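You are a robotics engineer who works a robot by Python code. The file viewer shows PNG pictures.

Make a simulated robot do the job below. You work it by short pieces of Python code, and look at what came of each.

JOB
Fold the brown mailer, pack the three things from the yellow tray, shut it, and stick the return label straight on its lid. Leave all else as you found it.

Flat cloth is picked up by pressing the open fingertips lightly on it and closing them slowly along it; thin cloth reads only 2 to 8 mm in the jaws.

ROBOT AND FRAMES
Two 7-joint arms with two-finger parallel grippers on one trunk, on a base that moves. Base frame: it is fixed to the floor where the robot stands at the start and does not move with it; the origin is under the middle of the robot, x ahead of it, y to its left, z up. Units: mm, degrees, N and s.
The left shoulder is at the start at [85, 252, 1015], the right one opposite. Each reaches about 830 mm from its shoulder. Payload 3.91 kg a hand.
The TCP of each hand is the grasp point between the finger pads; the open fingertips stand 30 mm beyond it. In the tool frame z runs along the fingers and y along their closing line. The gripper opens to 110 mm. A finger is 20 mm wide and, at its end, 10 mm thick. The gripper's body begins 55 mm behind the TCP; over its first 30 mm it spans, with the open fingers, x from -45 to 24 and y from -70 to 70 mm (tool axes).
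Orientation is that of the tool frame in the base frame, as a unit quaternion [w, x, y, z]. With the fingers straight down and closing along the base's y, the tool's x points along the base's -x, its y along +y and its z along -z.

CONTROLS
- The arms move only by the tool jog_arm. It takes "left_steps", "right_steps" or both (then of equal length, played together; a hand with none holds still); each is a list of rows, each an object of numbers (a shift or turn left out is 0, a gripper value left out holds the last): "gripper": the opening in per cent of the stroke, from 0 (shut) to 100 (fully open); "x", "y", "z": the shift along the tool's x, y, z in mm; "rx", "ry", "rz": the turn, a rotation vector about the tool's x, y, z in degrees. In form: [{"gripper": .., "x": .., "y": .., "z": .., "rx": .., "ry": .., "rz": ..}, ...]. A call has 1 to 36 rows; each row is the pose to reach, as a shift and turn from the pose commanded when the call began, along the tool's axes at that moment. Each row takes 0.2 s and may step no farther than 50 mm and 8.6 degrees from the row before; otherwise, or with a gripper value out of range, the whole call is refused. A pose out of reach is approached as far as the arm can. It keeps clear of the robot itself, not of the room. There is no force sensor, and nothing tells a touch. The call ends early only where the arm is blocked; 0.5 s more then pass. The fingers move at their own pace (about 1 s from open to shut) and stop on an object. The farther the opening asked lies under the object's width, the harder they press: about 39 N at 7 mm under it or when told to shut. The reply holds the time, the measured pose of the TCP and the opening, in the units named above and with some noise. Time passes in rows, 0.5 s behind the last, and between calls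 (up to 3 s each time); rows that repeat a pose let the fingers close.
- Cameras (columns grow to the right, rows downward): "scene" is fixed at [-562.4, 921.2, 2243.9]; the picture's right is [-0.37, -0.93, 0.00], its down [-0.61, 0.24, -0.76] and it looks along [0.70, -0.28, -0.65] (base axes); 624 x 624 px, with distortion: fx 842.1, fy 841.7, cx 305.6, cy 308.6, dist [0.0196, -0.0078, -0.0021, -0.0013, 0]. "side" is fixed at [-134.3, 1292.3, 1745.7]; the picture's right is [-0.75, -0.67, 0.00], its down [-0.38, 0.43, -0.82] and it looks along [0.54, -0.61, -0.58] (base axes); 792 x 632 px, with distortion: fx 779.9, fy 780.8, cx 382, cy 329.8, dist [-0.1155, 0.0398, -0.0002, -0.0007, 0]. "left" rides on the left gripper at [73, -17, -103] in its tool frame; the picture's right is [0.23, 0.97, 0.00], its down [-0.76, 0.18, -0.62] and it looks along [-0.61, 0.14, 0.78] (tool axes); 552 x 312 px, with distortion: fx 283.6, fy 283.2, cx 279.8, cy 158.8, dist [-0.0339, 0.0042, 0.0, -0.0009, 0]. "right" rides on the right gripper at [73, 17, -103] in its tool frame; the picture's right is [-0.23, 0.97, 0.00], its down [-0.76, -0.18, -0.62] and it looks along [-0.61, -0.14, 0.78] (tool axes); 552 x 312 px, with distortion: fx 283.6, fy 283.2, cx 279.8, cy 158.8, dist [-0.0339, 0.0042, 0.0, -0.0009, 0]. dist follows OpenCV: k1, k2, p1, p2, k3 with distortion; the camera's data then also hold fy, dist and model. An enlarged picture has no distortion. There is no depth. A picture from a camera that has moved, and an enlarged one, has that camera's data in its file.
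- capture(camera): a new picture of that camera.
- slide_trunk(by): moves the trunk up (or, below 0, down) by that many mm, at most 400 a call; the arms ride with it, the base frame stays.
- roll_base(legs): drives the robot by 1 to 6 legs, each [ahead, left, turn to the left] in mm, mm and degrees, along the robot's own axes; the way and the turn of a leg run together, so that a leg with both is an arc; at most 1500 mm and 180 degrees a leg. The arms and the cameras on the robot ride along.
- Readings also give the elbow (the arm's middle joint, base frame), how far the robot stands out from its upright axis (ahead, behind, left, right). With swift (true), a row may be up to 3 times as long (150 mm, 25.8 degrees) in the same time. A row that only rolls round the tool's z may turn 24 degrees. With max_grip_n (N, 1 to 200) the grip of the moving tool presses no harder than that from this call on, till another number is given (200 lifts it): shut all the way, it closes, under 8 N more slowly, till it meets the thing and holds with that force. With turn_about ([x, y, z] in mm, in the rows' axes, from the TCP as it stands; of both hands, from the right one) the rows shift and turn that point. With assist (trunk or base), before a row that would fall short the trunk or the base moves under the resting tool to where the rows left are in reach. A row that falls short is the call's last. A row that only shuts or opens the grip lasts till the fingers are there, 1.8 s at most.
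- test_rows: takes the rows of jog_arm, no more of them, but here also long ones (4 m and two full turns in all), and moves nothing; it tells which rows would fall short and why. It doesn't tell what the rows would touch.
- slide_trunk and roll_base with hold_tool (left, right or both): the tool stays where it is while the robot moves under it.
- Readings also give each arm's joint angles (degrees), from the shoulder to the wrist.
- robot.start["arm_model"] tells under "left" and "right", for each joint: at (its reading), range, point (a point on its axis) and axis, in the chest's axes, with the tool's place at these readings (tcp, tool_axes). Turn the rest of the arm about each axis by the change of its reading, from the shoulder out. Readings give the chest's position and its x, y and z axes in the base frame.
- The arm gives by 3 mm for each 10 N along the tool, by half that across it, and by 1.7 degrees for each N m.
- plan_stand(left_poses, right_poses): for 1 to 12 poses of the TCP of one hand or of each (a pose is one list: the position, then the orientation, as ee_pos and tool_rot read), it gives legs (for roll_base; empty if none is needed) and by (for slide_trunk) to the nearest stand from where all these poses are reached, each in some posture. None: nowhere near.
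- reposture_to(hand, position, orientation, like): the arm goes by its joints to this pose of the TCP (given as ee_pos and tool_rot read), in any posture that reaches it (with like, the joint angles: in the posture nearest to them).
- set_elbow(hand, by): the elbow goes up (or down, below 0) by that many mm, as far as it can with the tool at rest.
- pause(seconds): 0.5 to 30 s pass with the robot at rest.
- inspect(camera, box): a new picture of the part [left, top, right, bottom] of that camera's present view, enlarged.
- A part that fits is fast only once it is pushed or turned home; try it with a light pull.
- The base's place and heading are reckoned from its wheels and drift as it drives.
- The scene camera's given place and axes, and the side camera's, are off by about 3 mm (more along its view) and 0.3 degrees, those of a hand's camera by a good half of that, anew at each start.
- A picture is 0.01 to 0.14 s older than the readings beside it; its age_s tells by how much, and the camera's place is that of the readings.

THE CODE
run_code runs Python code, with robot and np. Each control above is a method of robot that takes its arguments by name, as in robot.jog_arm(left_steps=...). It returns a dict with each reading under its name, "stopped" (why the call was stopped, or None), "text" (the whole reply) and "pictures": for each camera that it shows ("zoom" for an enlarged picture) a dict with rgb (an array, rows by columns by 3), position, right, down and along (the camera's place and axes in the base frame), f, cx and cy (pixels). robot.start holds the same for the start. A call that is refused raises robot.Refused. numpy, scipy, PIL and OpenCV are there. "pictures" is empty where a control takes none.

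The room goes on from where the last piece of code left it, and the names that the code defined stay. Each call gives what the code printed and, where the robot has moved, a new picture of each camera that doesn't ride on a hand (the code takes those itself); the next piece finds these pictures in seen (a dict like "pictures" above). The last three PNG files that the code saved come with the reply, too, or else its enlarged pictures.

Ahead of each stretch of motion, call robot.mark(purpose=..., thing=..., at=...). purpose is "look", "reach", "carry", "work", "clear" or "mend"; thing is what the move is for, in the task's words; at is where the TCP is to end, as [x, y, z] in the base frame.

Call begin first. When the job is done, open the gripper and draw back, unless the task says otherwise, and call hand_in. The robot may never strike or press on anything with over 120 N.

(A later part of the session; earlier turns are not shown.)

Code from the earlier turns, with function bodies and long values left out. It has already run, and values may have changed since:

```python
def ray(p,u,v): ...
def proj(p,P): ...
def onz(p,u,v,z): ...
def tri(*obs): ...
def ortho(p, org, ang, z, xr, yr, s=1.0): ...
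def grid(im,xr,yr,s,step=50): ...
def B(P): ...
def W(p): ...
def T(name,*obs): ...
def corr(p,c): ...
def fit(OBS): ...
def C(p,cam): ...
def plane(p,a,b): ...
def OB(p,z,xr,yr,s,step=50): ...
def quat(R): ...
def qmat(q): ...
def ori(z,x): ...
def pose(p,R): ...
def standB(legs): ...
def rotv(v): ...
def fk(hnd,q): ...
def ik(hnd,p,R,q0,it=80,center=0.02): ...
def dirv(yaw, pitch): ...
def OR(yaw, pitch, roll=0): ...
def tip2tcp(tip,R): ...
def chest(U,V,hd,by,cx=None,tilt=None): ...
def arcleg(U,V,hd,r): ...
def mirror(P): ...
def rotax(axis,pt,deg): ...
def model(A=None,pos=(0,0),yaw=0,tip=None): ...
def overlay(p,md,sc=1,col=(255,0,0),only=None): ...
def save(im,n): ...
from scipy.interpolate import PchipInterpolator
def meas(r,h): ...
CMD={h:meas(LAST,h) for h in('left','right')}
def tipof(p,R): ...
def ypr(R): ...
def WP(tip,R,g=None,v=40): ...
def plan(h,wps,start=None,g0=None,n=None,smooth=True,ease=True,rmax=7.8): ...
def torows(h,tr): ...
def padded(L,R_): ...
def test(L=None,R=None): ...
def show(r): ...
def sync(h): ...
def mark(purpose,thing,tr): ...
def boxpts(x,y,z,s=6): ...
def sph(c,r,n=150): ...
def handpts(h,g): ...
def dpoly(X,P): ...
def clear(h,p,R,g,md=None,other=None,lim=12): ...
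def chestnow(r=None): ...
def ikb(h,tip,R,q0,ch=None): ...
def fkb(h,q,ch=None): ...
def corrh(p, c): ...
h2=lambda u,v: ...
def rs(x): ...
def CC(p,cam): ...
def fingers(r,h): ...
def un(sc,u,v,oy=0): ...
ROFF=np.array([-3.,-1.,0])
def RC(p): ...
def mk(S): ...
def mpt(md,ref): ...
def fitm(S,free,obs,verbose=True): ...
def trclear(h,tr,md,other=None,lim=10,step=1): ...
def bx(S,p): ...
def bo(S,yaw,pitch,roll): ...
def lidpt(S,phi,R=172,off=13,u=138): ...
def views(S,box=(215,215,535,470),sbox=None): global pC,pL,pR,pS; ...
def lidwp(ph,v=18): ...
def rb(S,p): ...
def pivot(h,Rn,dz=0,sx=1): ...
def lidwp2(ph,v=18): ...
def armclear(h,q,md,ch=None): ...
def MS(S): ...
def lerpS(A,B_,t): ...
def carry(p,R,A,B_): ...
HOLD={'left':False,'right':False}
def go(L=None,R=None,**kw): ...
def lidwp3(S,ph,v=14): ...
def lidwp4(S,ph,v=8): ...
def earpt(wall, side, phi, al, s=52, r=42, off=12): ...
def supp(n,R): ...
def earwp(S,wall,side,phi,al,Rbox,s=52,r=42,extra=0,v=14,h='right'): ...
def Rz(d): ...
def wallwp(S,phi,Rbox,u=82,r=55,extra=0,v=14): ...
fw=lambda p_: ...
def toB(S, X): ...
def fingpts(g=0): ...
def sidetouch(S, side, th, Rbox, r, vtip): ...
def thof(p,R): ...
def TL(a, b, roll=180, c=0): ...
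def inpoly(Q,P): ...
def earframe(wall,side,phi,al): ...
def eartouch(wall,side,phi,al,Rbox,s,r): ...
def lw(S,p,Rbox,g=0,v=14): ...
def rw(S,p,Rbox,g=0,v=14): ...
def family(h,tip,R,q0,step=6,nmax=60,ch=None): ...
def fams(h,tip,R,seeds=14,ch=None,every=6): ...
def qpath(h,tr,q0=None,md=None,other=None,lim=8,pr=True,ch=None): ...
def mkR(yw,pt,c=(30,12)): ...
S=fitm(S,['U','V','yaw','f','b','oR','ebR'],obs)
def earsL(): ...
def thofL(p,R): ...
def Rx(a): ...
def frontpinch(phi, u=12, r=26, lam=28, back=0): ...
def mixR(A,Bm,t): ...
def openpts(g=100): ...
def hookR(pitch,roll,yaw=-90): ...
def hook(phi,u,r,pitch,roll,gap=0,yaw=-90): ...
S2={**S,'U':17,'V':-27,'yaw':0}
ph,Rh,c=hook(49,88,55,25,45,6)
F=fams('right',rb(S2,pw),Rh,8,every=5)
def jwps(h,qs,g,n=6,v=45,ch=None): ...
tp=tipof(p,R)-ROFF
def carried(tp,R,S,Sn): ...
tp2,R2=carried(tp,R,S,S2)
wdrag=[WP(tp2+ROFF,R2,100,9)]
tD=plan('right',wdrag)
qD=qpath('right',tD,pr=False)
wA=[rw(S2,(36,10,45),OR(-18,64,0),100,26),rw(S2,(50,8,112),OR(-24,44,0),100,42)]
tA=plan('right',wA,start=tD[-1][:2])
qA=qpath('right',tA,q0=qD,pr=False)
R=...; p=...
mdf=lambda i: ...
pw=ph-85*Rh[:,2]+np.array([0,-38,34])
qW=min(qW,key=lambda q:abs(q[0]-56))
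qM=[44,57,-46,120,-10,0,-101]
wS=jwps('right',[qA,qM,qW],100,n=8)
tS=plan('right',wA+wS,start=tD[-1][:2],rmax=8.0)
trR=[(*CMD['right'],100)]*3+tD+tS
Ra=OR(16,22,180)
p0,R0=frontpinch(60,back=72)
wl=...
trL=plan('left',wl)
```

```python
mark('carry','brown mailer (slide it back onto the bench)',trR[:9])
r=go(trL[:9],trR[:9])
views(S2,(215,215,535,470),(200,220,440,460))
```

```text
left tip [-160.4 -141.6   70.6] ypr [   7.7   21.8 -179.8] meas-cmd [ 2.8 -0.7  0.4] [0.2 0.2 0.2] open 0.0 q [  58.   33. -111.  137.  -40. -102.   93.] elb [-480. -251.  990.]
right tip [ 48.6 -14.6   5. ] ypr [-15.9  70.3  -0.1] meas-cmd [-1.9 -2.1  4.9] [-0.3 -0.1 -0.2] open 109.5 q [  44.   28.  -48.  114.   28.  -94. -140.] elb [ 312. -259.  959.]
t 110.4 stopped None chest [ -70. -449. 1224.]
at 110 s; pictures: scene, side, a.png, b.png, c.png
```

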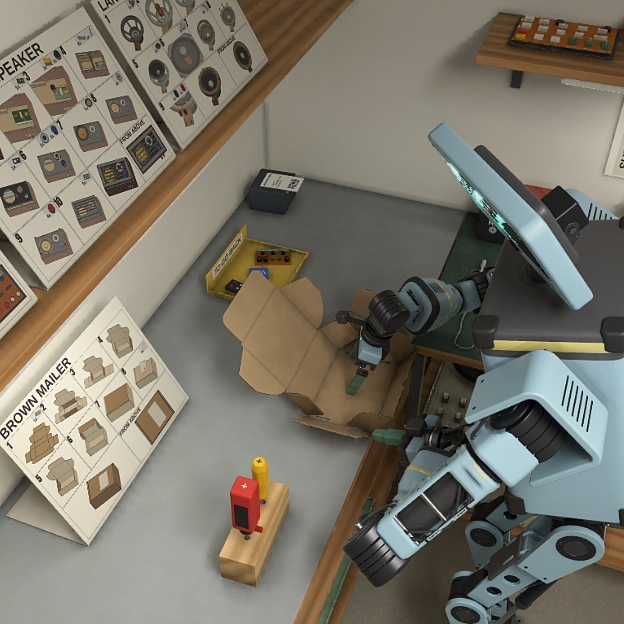

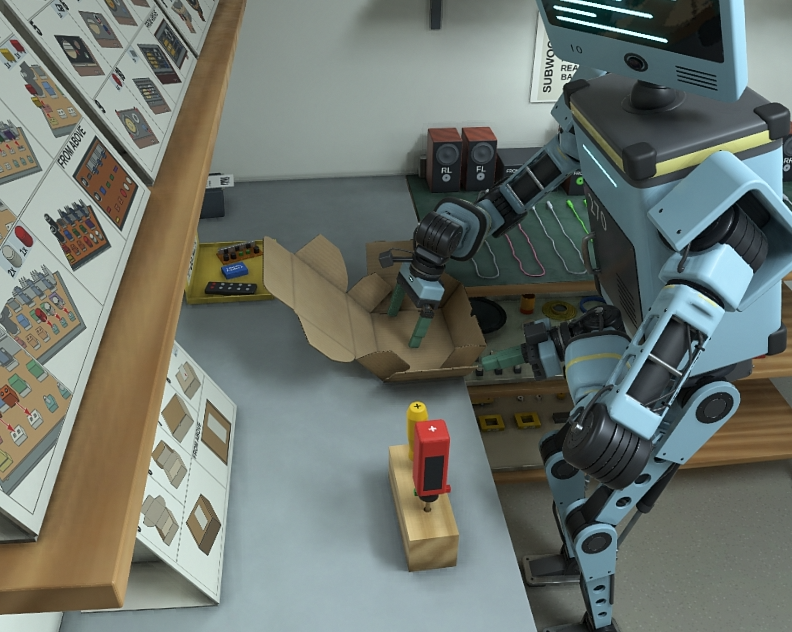

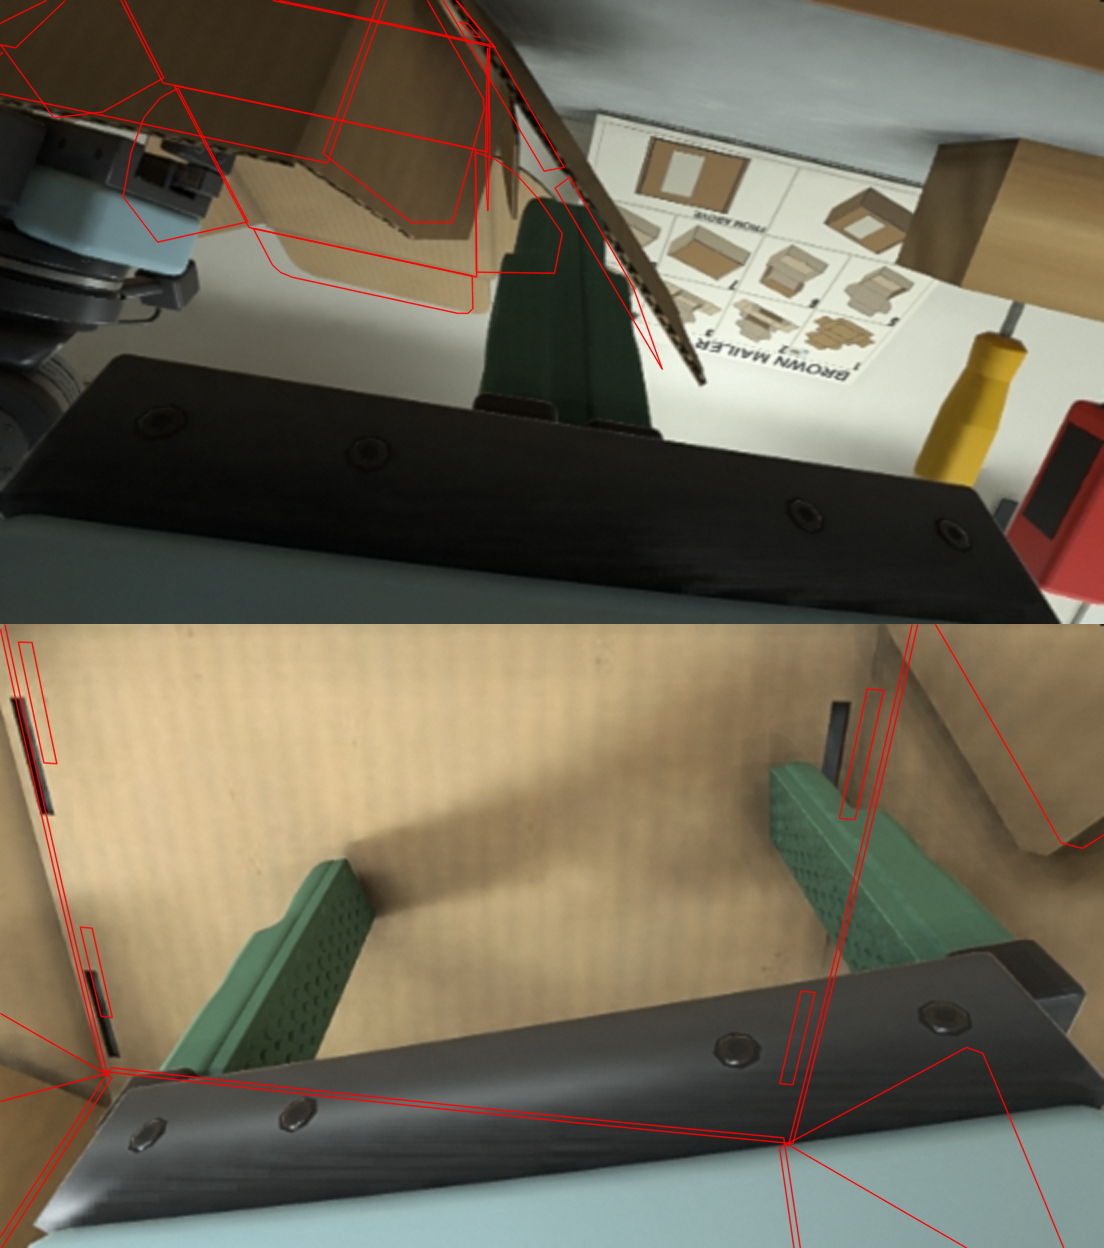

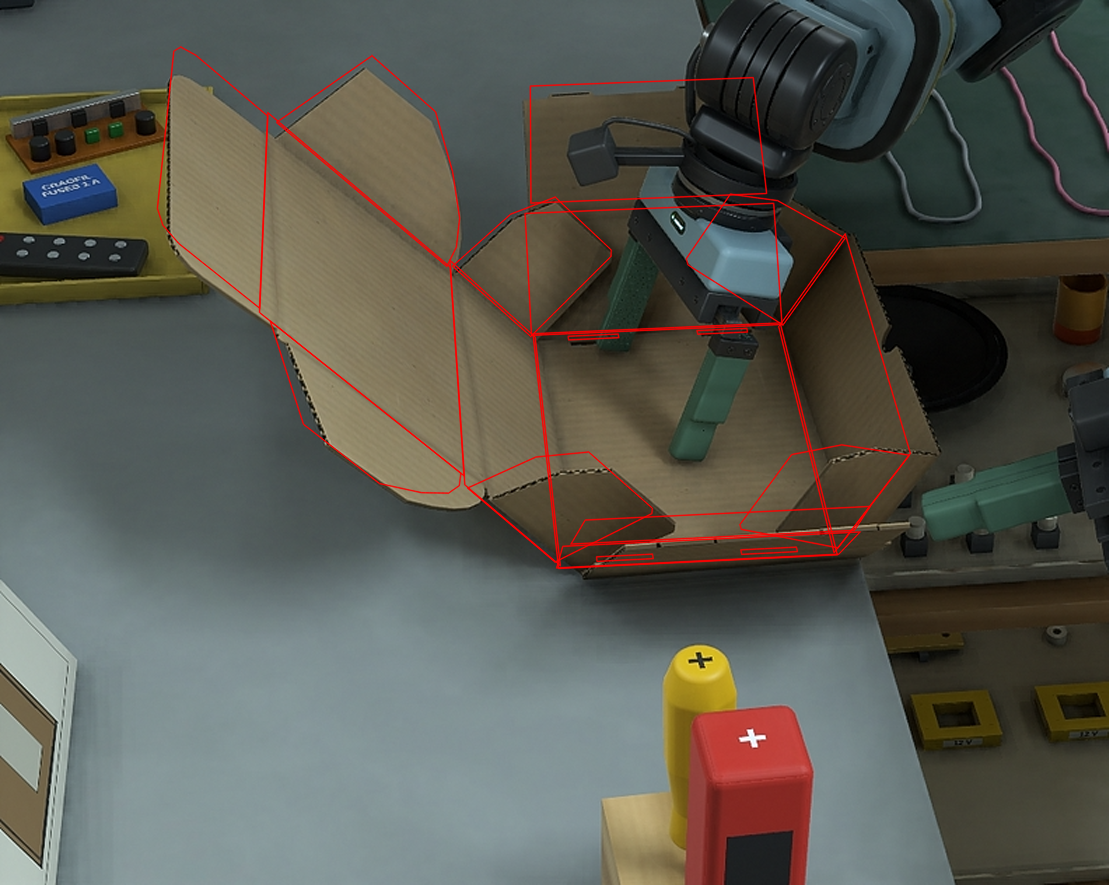

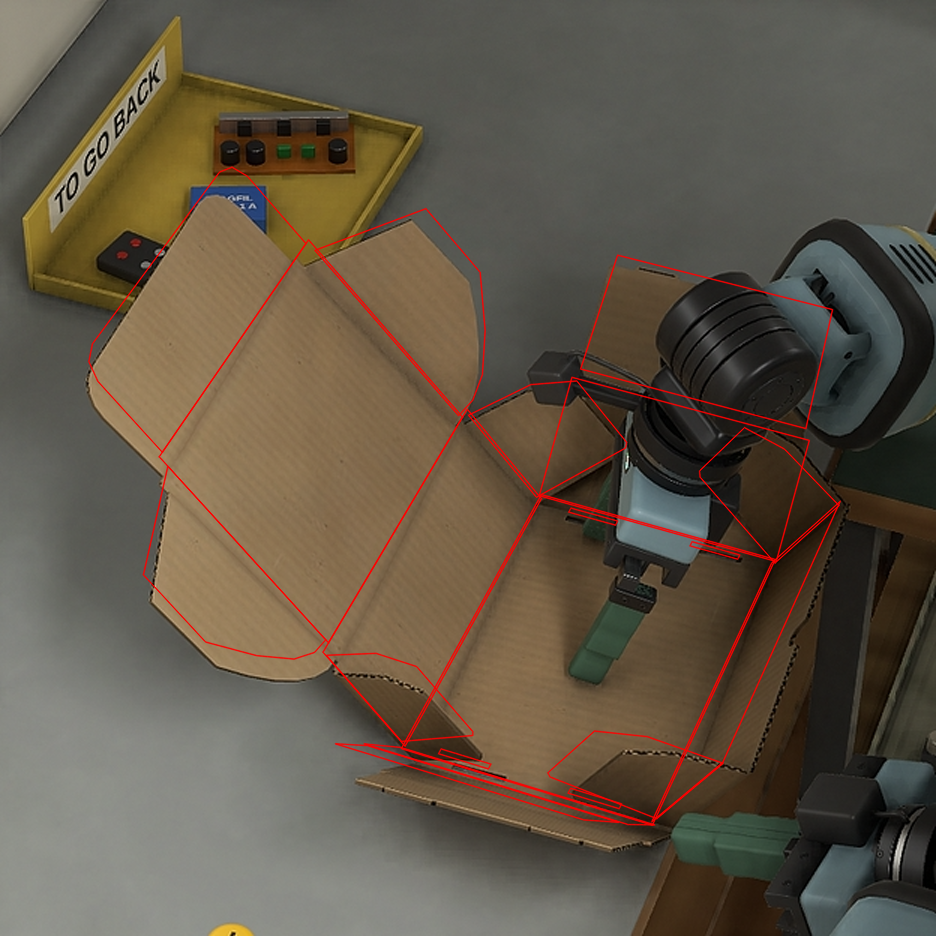

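```python
C4=(0,1,2,3)
obs=[(pR,un(2,32,756,624),('sL40',C4)),(pR,un(2,101,1012,624),('sL-40',C4)),(pR,un(2,841,702,624),('sR40',(2,3))),(pC,un(1.5,479,773),('sL40',C4)),
(pS,un(1.4,524,100),('iR',2)),(pC,un(1.5,612,268),('iR',2)),(pC,un(1.5,848,508),('f',2)),(pS,un(1.4,940,453),('f',3)),(pC,un(1.5,752,772),('f',3)),
(pC,un(1.5,357,781),('iL',2)),(pC,un(1.5,611,850),('iL',1)),(pL,un(2,703,383),('iL',1)),(pS,un(1.4,366,68),('dR',5)),(pC,un(1.5,413,220),('dR',5)),(pS,un(1.4,327,443),('dL',5)),(pC,un(1.5,152,600),('dL',5)),
(pS,un(1.4,610,470),('ebL',3)),(pC,un(1.5,424,690),('ebL',3)),(pS,un(1.4,832,461),('efL',3)),(pC,un(1.5,626,753),('efL',3)),(pR,un(2,1035,852,624),('ebR',(1,2)))]
S=fitm({**S2,'U':11,'V':-34,'yaw':3.5},['U','V','yaw','f','b','oR','oL','ebR','ebL','efL','dR','l'],obs)
save(overlay(pS,mk(S),1.4),'b.png'); save(np.vstack([overlay(pL,mk(S),2),overlay(pR,mk(S),2)]),'a.png')
```

```text
{'U': 12.3, 'V': -34.9, 'yaw': 2.6, 'tip': 0, 'b': 47.7, 'l': -1.7, 'dR': 51.1, 'dL': 0.3, 'ebR': 75.8, 'f': 56.8, 'efR': 72, 'oR': 38.9, 'ebL': 69.0, 'efL': 66.5, 'oL': 43.4} [1.3 1.6 0.4 1.2 1.  1.8 1.8 0.5 0.4 0.5 0.3 3.2 0.6 0.5 1.2 0.8 0.6 0.4 0.9 0.8 0.6]
at 110 s; pictures: b.png, a.png
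```

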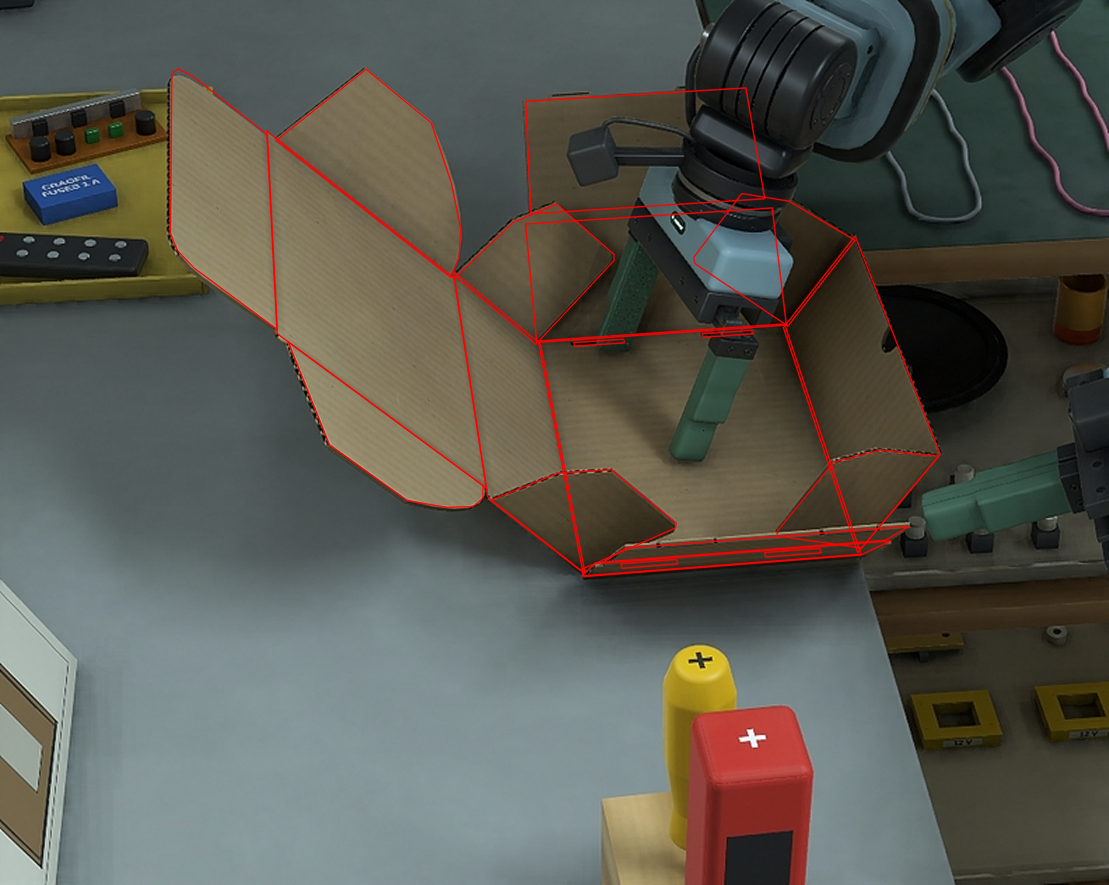

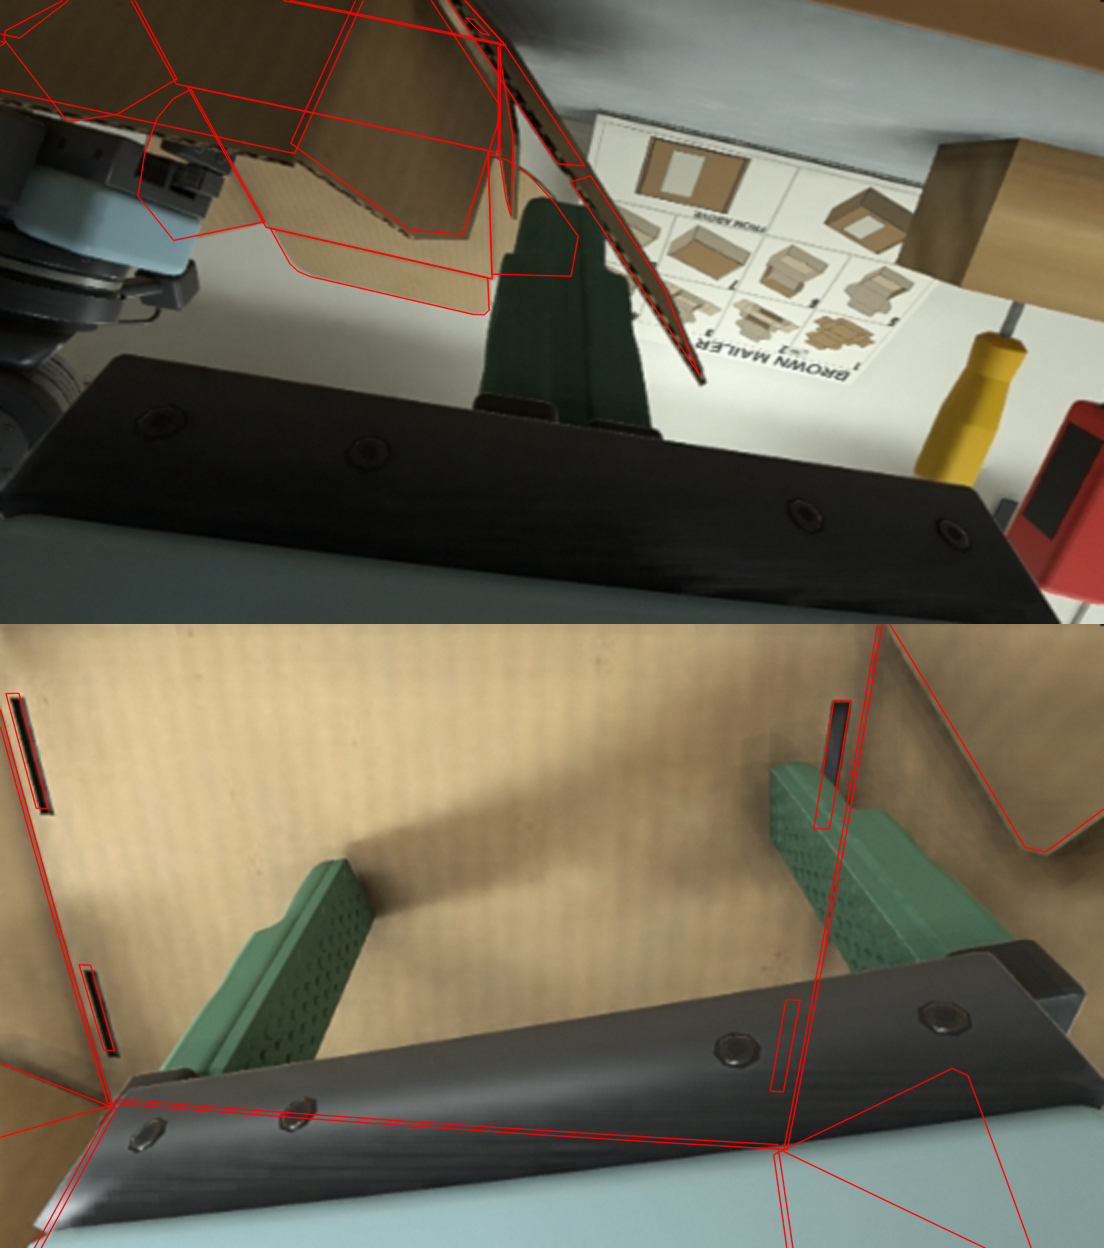

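```python
S2={**S,'U':16,'V':-25,'yaw':0}
wA=[rw(S,(36,14,45),OR(-18,64,0),100,26),rw(S,(54,16,112),OR(-26,44,0),100,42)]
tA=plan('right',wA); qA=qpath('right',tA,pr=False)
pw=ph-85*Rh[:,2]+np.array([0,-40,30])
wS=jwps('right',[qA,qM,qW],100,n=8); wS[-1]=rw(S2,pw,Rh,100,45)
trR=plan('right',wA+wS,rmax=8.0)
p0,R0=frontpinch(57,u=18,back=72); p1,R1=frontpinch(57,u=18)
Ra=OR(8,24,176)
wl=[lw(S,(-152,-90,102),Ra,0,22),lw(S,(-85,-76,114),mixR(Ra,R0,.35),20,30),lw(S,(-35,-96,102),mixR(Ra,R0,.8),35,25),lw(S,p0,R0,35,15),lw(S,p1,R1,35,20)]
trL=plan('left',wl); print(len(trL),len(trR))
qL=qpath('left',trL,md=mk(S),other=trR); qR=qpath('right',trR,md=mk(S),lim=15); r=test(trL,trR)
```

```text
19 21
0 [-157. -139.   80.] [  58.   32. -110.  137.  -38. -103.   92.]  [-478. -249.  989.] {} {}
1 [-144. -134.   96.] [  58.   28. -106.  138.  -35. -107.   91.]  [-459. -242.  984.] {} {}
2 [-130. -130.  104.] [  59.   26. -104.  138.  -32. -108.   88.]  [-445. -233.  983.] {} {}
3 [-113. -125.  108.] [  62.   25. -104.  138.  -27. -105.   83.]  [-439. -219.  993.] {} {}
4 [ -95. -119.  112.] [  65.   23. -104.  137.  -23. -103.   78.]  [-433. -205. 1004.] {} {}
5 [ -79. -116.  114.] [  68.   22. -104.  137.  -18. -100.   73.]  [-426. -192. 1015.] {} {}
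6 [ -66. -115.  114.] [  71.   21. -104.  136.  -13.  -97.   69.]  [-422. -181. 1027.] {} {}
7 [ -54. -116.  113.] [  74.   21. -105.  136.   -9.  -94.   64.]  [-418. -171. 1039.] {} {}
8 [ -44. -119.  111.] [  77.   20. -106.  136.   -4.  -92.   59.]  [-414. -162. 1052.] {} {}
9 [ -35. -123.  109.] [  80.   19. -106.  135.    0.  -89.   54.]  [-409. -153. 1064.] {} {}
10 [ -26. -127.  106.] [  82.   18. -107.  135.    5.  -86.   49.]  [-403. -144. 1077.] {} {}
11 [ -18. -133.  102.] [  85.   16. -108.  134.   10.  -84.   44.]  [-395. -136. 1090.] {} {}
12 [ -10. -144.   95.] [  87.   14. -109.  133.   13.  -83.   41.]  [-384. -131. 1097.] {} {}
13 [  -3. -157.   85.] [  88.   12. -110.  132.   16.  -82.   37.]  [-372. -127. 1101.] {} {}
14 [   4. -161.   74.] [  88.   10. -111.  130.   18.  -80.   34.]  [-362. -125. 1104.] {} {}
15 [  12. -158.   61.] [  87.    9. -112.  127.   17.  -79.   34.]  [-355. -126. 1097.] {} {}
16 [  21. -149.   47.] [  86.    8. -113.  124.   16.  -76.   33.]  [-350. -128. 1092.] {} {}
17 [  30. -135.   32.] [  85.    7. -113.  119.   16.  -73.   33.]  [-346. -130. 1087.] {} {}
18 [  34. -125.   23.] [  85.    7. -113.  116.   15.  -70.   32.]  [-343. -130. 1085.] {} {}
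0 [ 48. -16.  13.] [  44.   28.  -48.  116.   27.  -92. -141.]  [ 317. -264.  958.] {'fing-bench': 9, 'fing-base': 6} {}
1 [ 45. -20.  38.] [  44.   30.  -48.  121.   27.  -93. -142.]  [ 325. -264.  962.] {} {}
2 [ 48. -20.  63.] [  43.   33.  -46.  126.   26.  -89. -143.]  [ 343. -272.  968.] {} {}
3 [ 57. -19.  89.] [  40.   38.  -44.  131.   26.  -82. -144.]  [ 368. -288.  977.] {} {}
4 [ 63. -18. 111.] [  38.   43.  -41.  135.   25.  -74. -146.]  [ 390. -304.  986.] {} {}
5 [ 62.   2. 129.] [  35.   43.  -39.  134.   21.  -66. -145.]  [ 392. -313.  984.] {} {}
6 [ 63.  20. 148.] [  33.   43.  -36.  133.   19.  -58. -144.]  [ 394. -321.  982.] {} {}
7 [ 64.  35. 169.] [  32.   43.  -33.  131.   17.  -48. -143.]  [ 396. -328.  981.] {} {}
8 [ 64.  47. 190.] [  30.   44.  -31.  129.   18.  -38. -144.]  [ 401. -333.  983.] {} {}
9 [ 63.  53. 211.] [  31.   46.  -31.  127.   22.  -27. -145.]  [ 409. -333.  991.] {} {}
10 [ 60.  53. 228.] [  34.   50.  -34.  124.   28.  -15. -146.]  [ 424. -326. 1010.] {} {}
11 [ 55.  48. 242.] [  41.   56.  -43.  121.   34.   -3. -147.]  [ 442. -311. 1042.] {} {}
12 [ 49.  40. 249.] [  55.   61.  -60.  118.   37.    9. -142.]  [ 458. -289. 1086.] {} {}
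13 [ 49.  32. 247.] [  71.   64.  -77.  114.   30.   20. -130.]  [ 464. -272. 1123.] {} {}
14 [ 56.  26. 234.] [  81.   64.  -89.  109.   21.   28. -116.]  [ 464. -261. 1146.] {} {}
15 [ 69.  22. 217.] [  89.   64.  -98.  105.   13.   35. -104.]  [ 464. -253. 1163.] {} {}
16 [ 86.  21. 197.] [  94.   63. -104.  100.    6.   40.  -94.]  [ 462. -247. 1175.] {} {}
17 [105.  20. 178.] [  99.   63. -110.   96.    1.   45.  -85.]  [ 460. -242. 1185.] {} {}
18 [127.  20. 161.] [ 103.   62. -114.   92.   -4.   50.  -77.]  [ 458. -237. 1194.] {} {}
19 [150.  20. 143.] [ 105.   61. -119.   89.   -7.   53.  -69.]  [ 456. -233. 1201.] {} {}
20 [162.  20. 134.] [ 106.   61. -121.   86.   -9.   55.  -66.]  [ 454. -230. 1203.] {} {}
every row is in reach
at 110 s; pictures: scene, side
```

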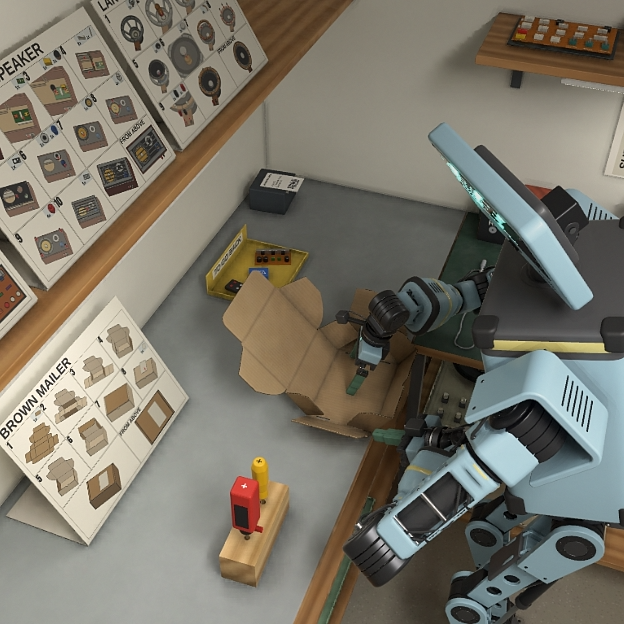

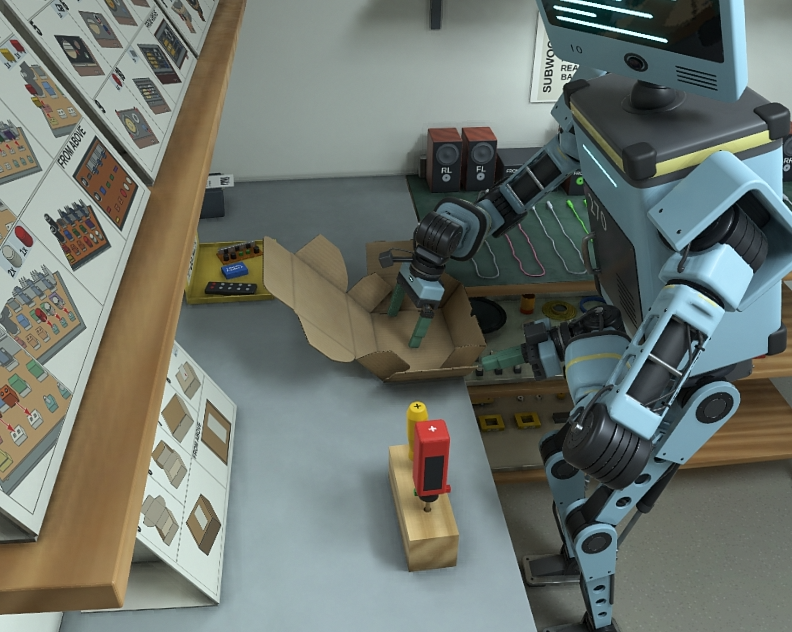

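```python
trL=trL[:-1]+[(*trL[-1][:2],25),(*trL[-1][:2],8),(*trL[-1][:2],0)]
mark('reach','front wall of the brown mailer',trL)
HOLD['right']=False
r=go(trL,trR); HOLD['left']=True
views(S,(215,215,535,470),(200,220,440,460))
```

```text
left tip [  35.4 -125.    24.1] ypr [  41.4   48.  -125.7] meas-cmd [1.1 0.1 0.9] [-0.1  0.2  0.2] open 2.5 q [  77.   10. -107.  116.   14.  -73.   23.] elb [-355. -154. 1053.]
right tip [160.3  19.  134.1] ypr [-90.1  25.3  45.2] meas-cmd [-1.4 -0.6 -0. ] [-0.2 -0.3 -0. ] open 110.2 q [ 105.   61. -119.   87.  -11.   55.  -65.] elb [ 457. -231. 1198.]
t 115.8 stopped None chest [ -68. -446. 1225.]
at 116 s; pictures: scene, side, a.png, b.png, c.png
```

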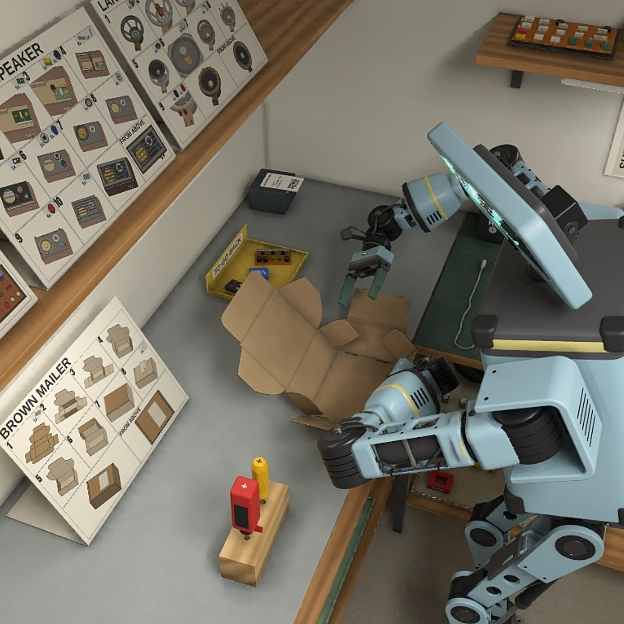

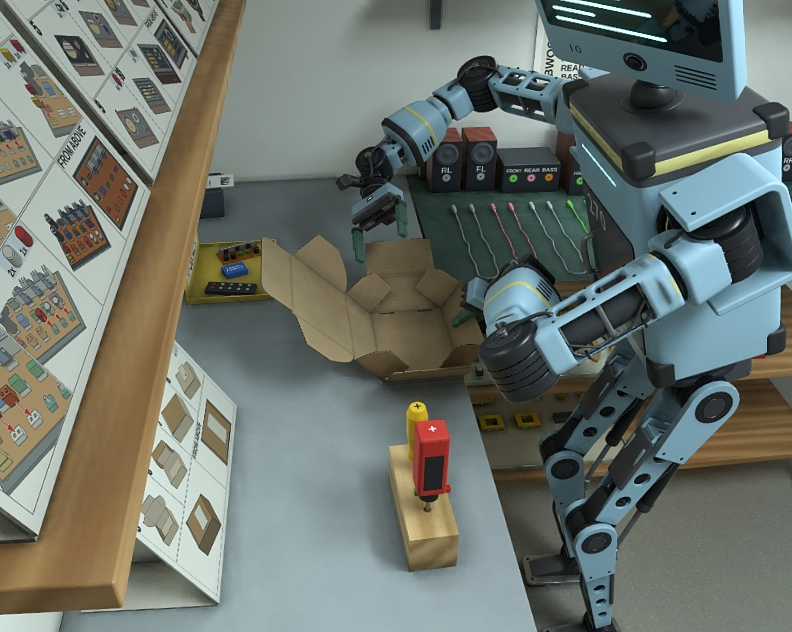

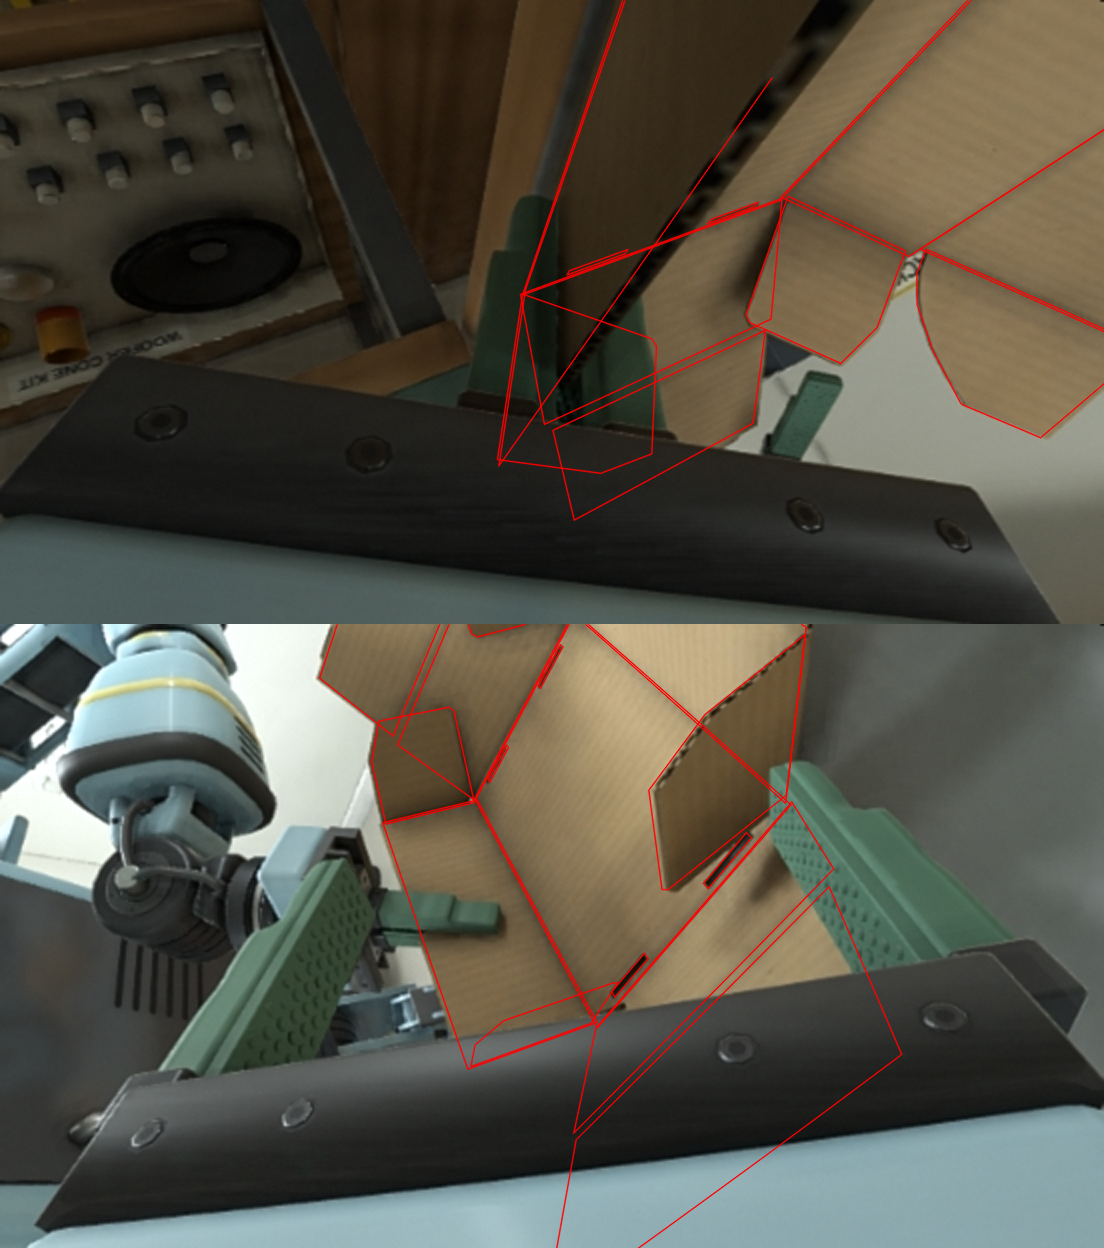

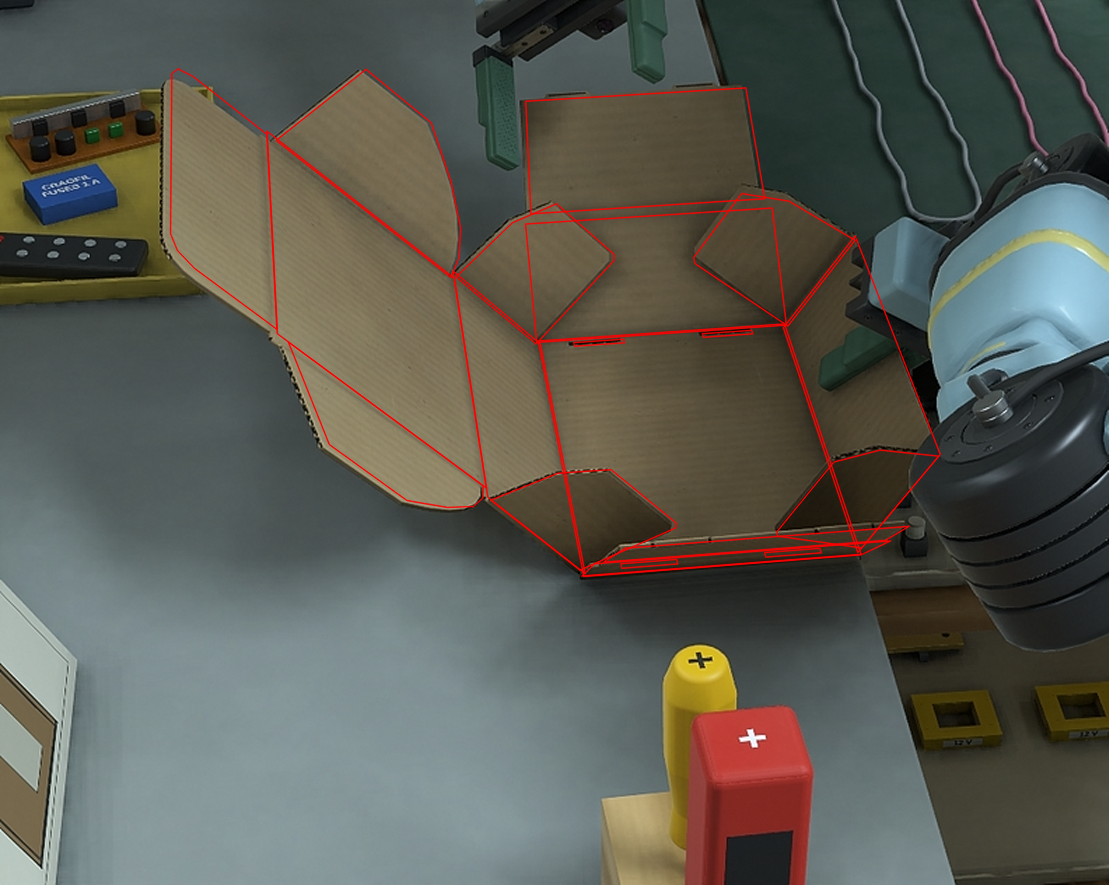

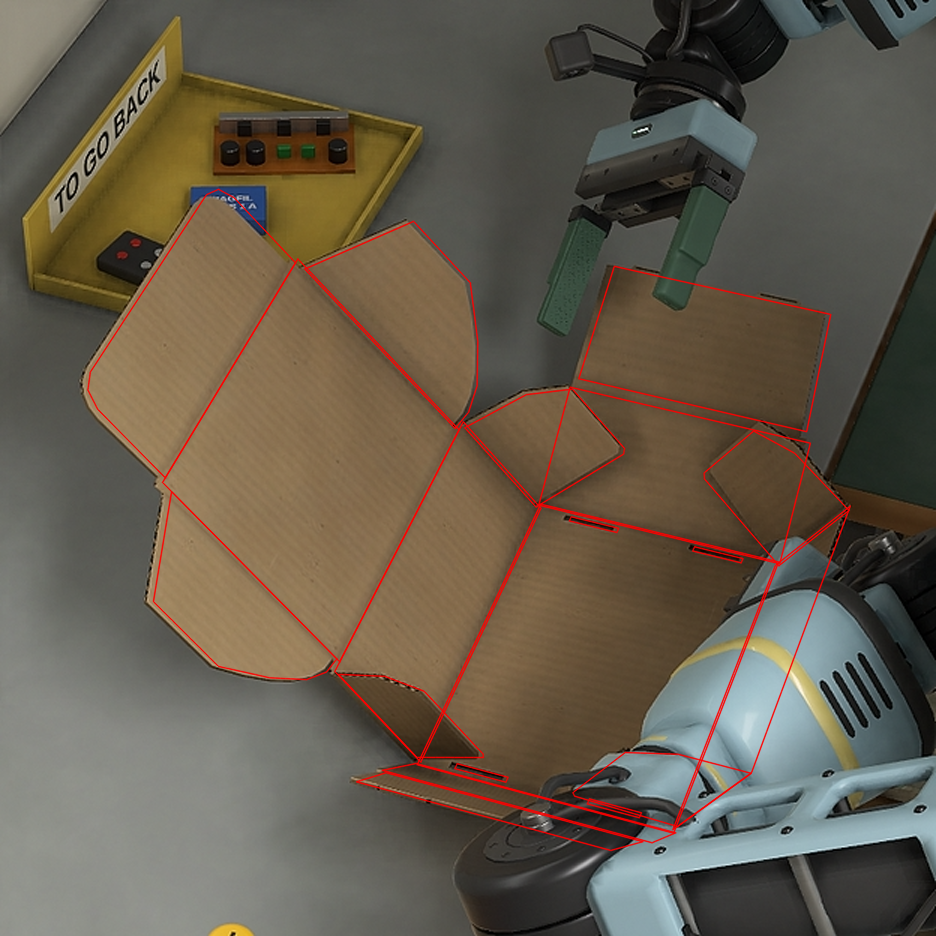

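```python
wl=[]
for t_,phi in [(.25,65),(.5,73),(.75,81),(1,89)]:
    Si=lerpS(S,S2,min(1,t_*1.3)); p,R=frontpinch(phi,u=18); wl.append(lw(Si,p+[0,0,0.3 if t_<1 else -1.2],R,0,10))
trL=plan('left',wl,rmax=5.5); print(len(trL)); r=test(trL,None)
if 'every row' in r['text']:
    mark('work','front wall of the brown mailer',trL)
    r=go(trL,None)
    S={**S2,'f':89,'efL':86,'efR':86,'b':47}
    views(S,(215,215,535,470),(200,220,440,460))
```

```text
7
every row is in reach
left tip [  34.6 -101.5   28.7] ypr [  87.3   62.1 -177. ] meas-cmd [0.6 0.7 2.4] [0.4 0.1 0.1] open 2.5 q [ 84.  13. -97. 102.  64. -56.   1.] elb [-374. -127. 1092.]
right tip [160.3  18.9 134. ] ypr [-90.1  25.3  45.2] meas-cmd [-1.3 -0.7 -0.1] [-0.2 -0.3 -0. ] open 110.2 q [ 105.   61. -119.   88.  -11.   55.  -65.] elb [ 457. -233. 1202.]
t 117.5 stopped None chest [ -70. -446. 1225.]
at 118 s; pictures: scene, side, a.png, b.png, c.png
```

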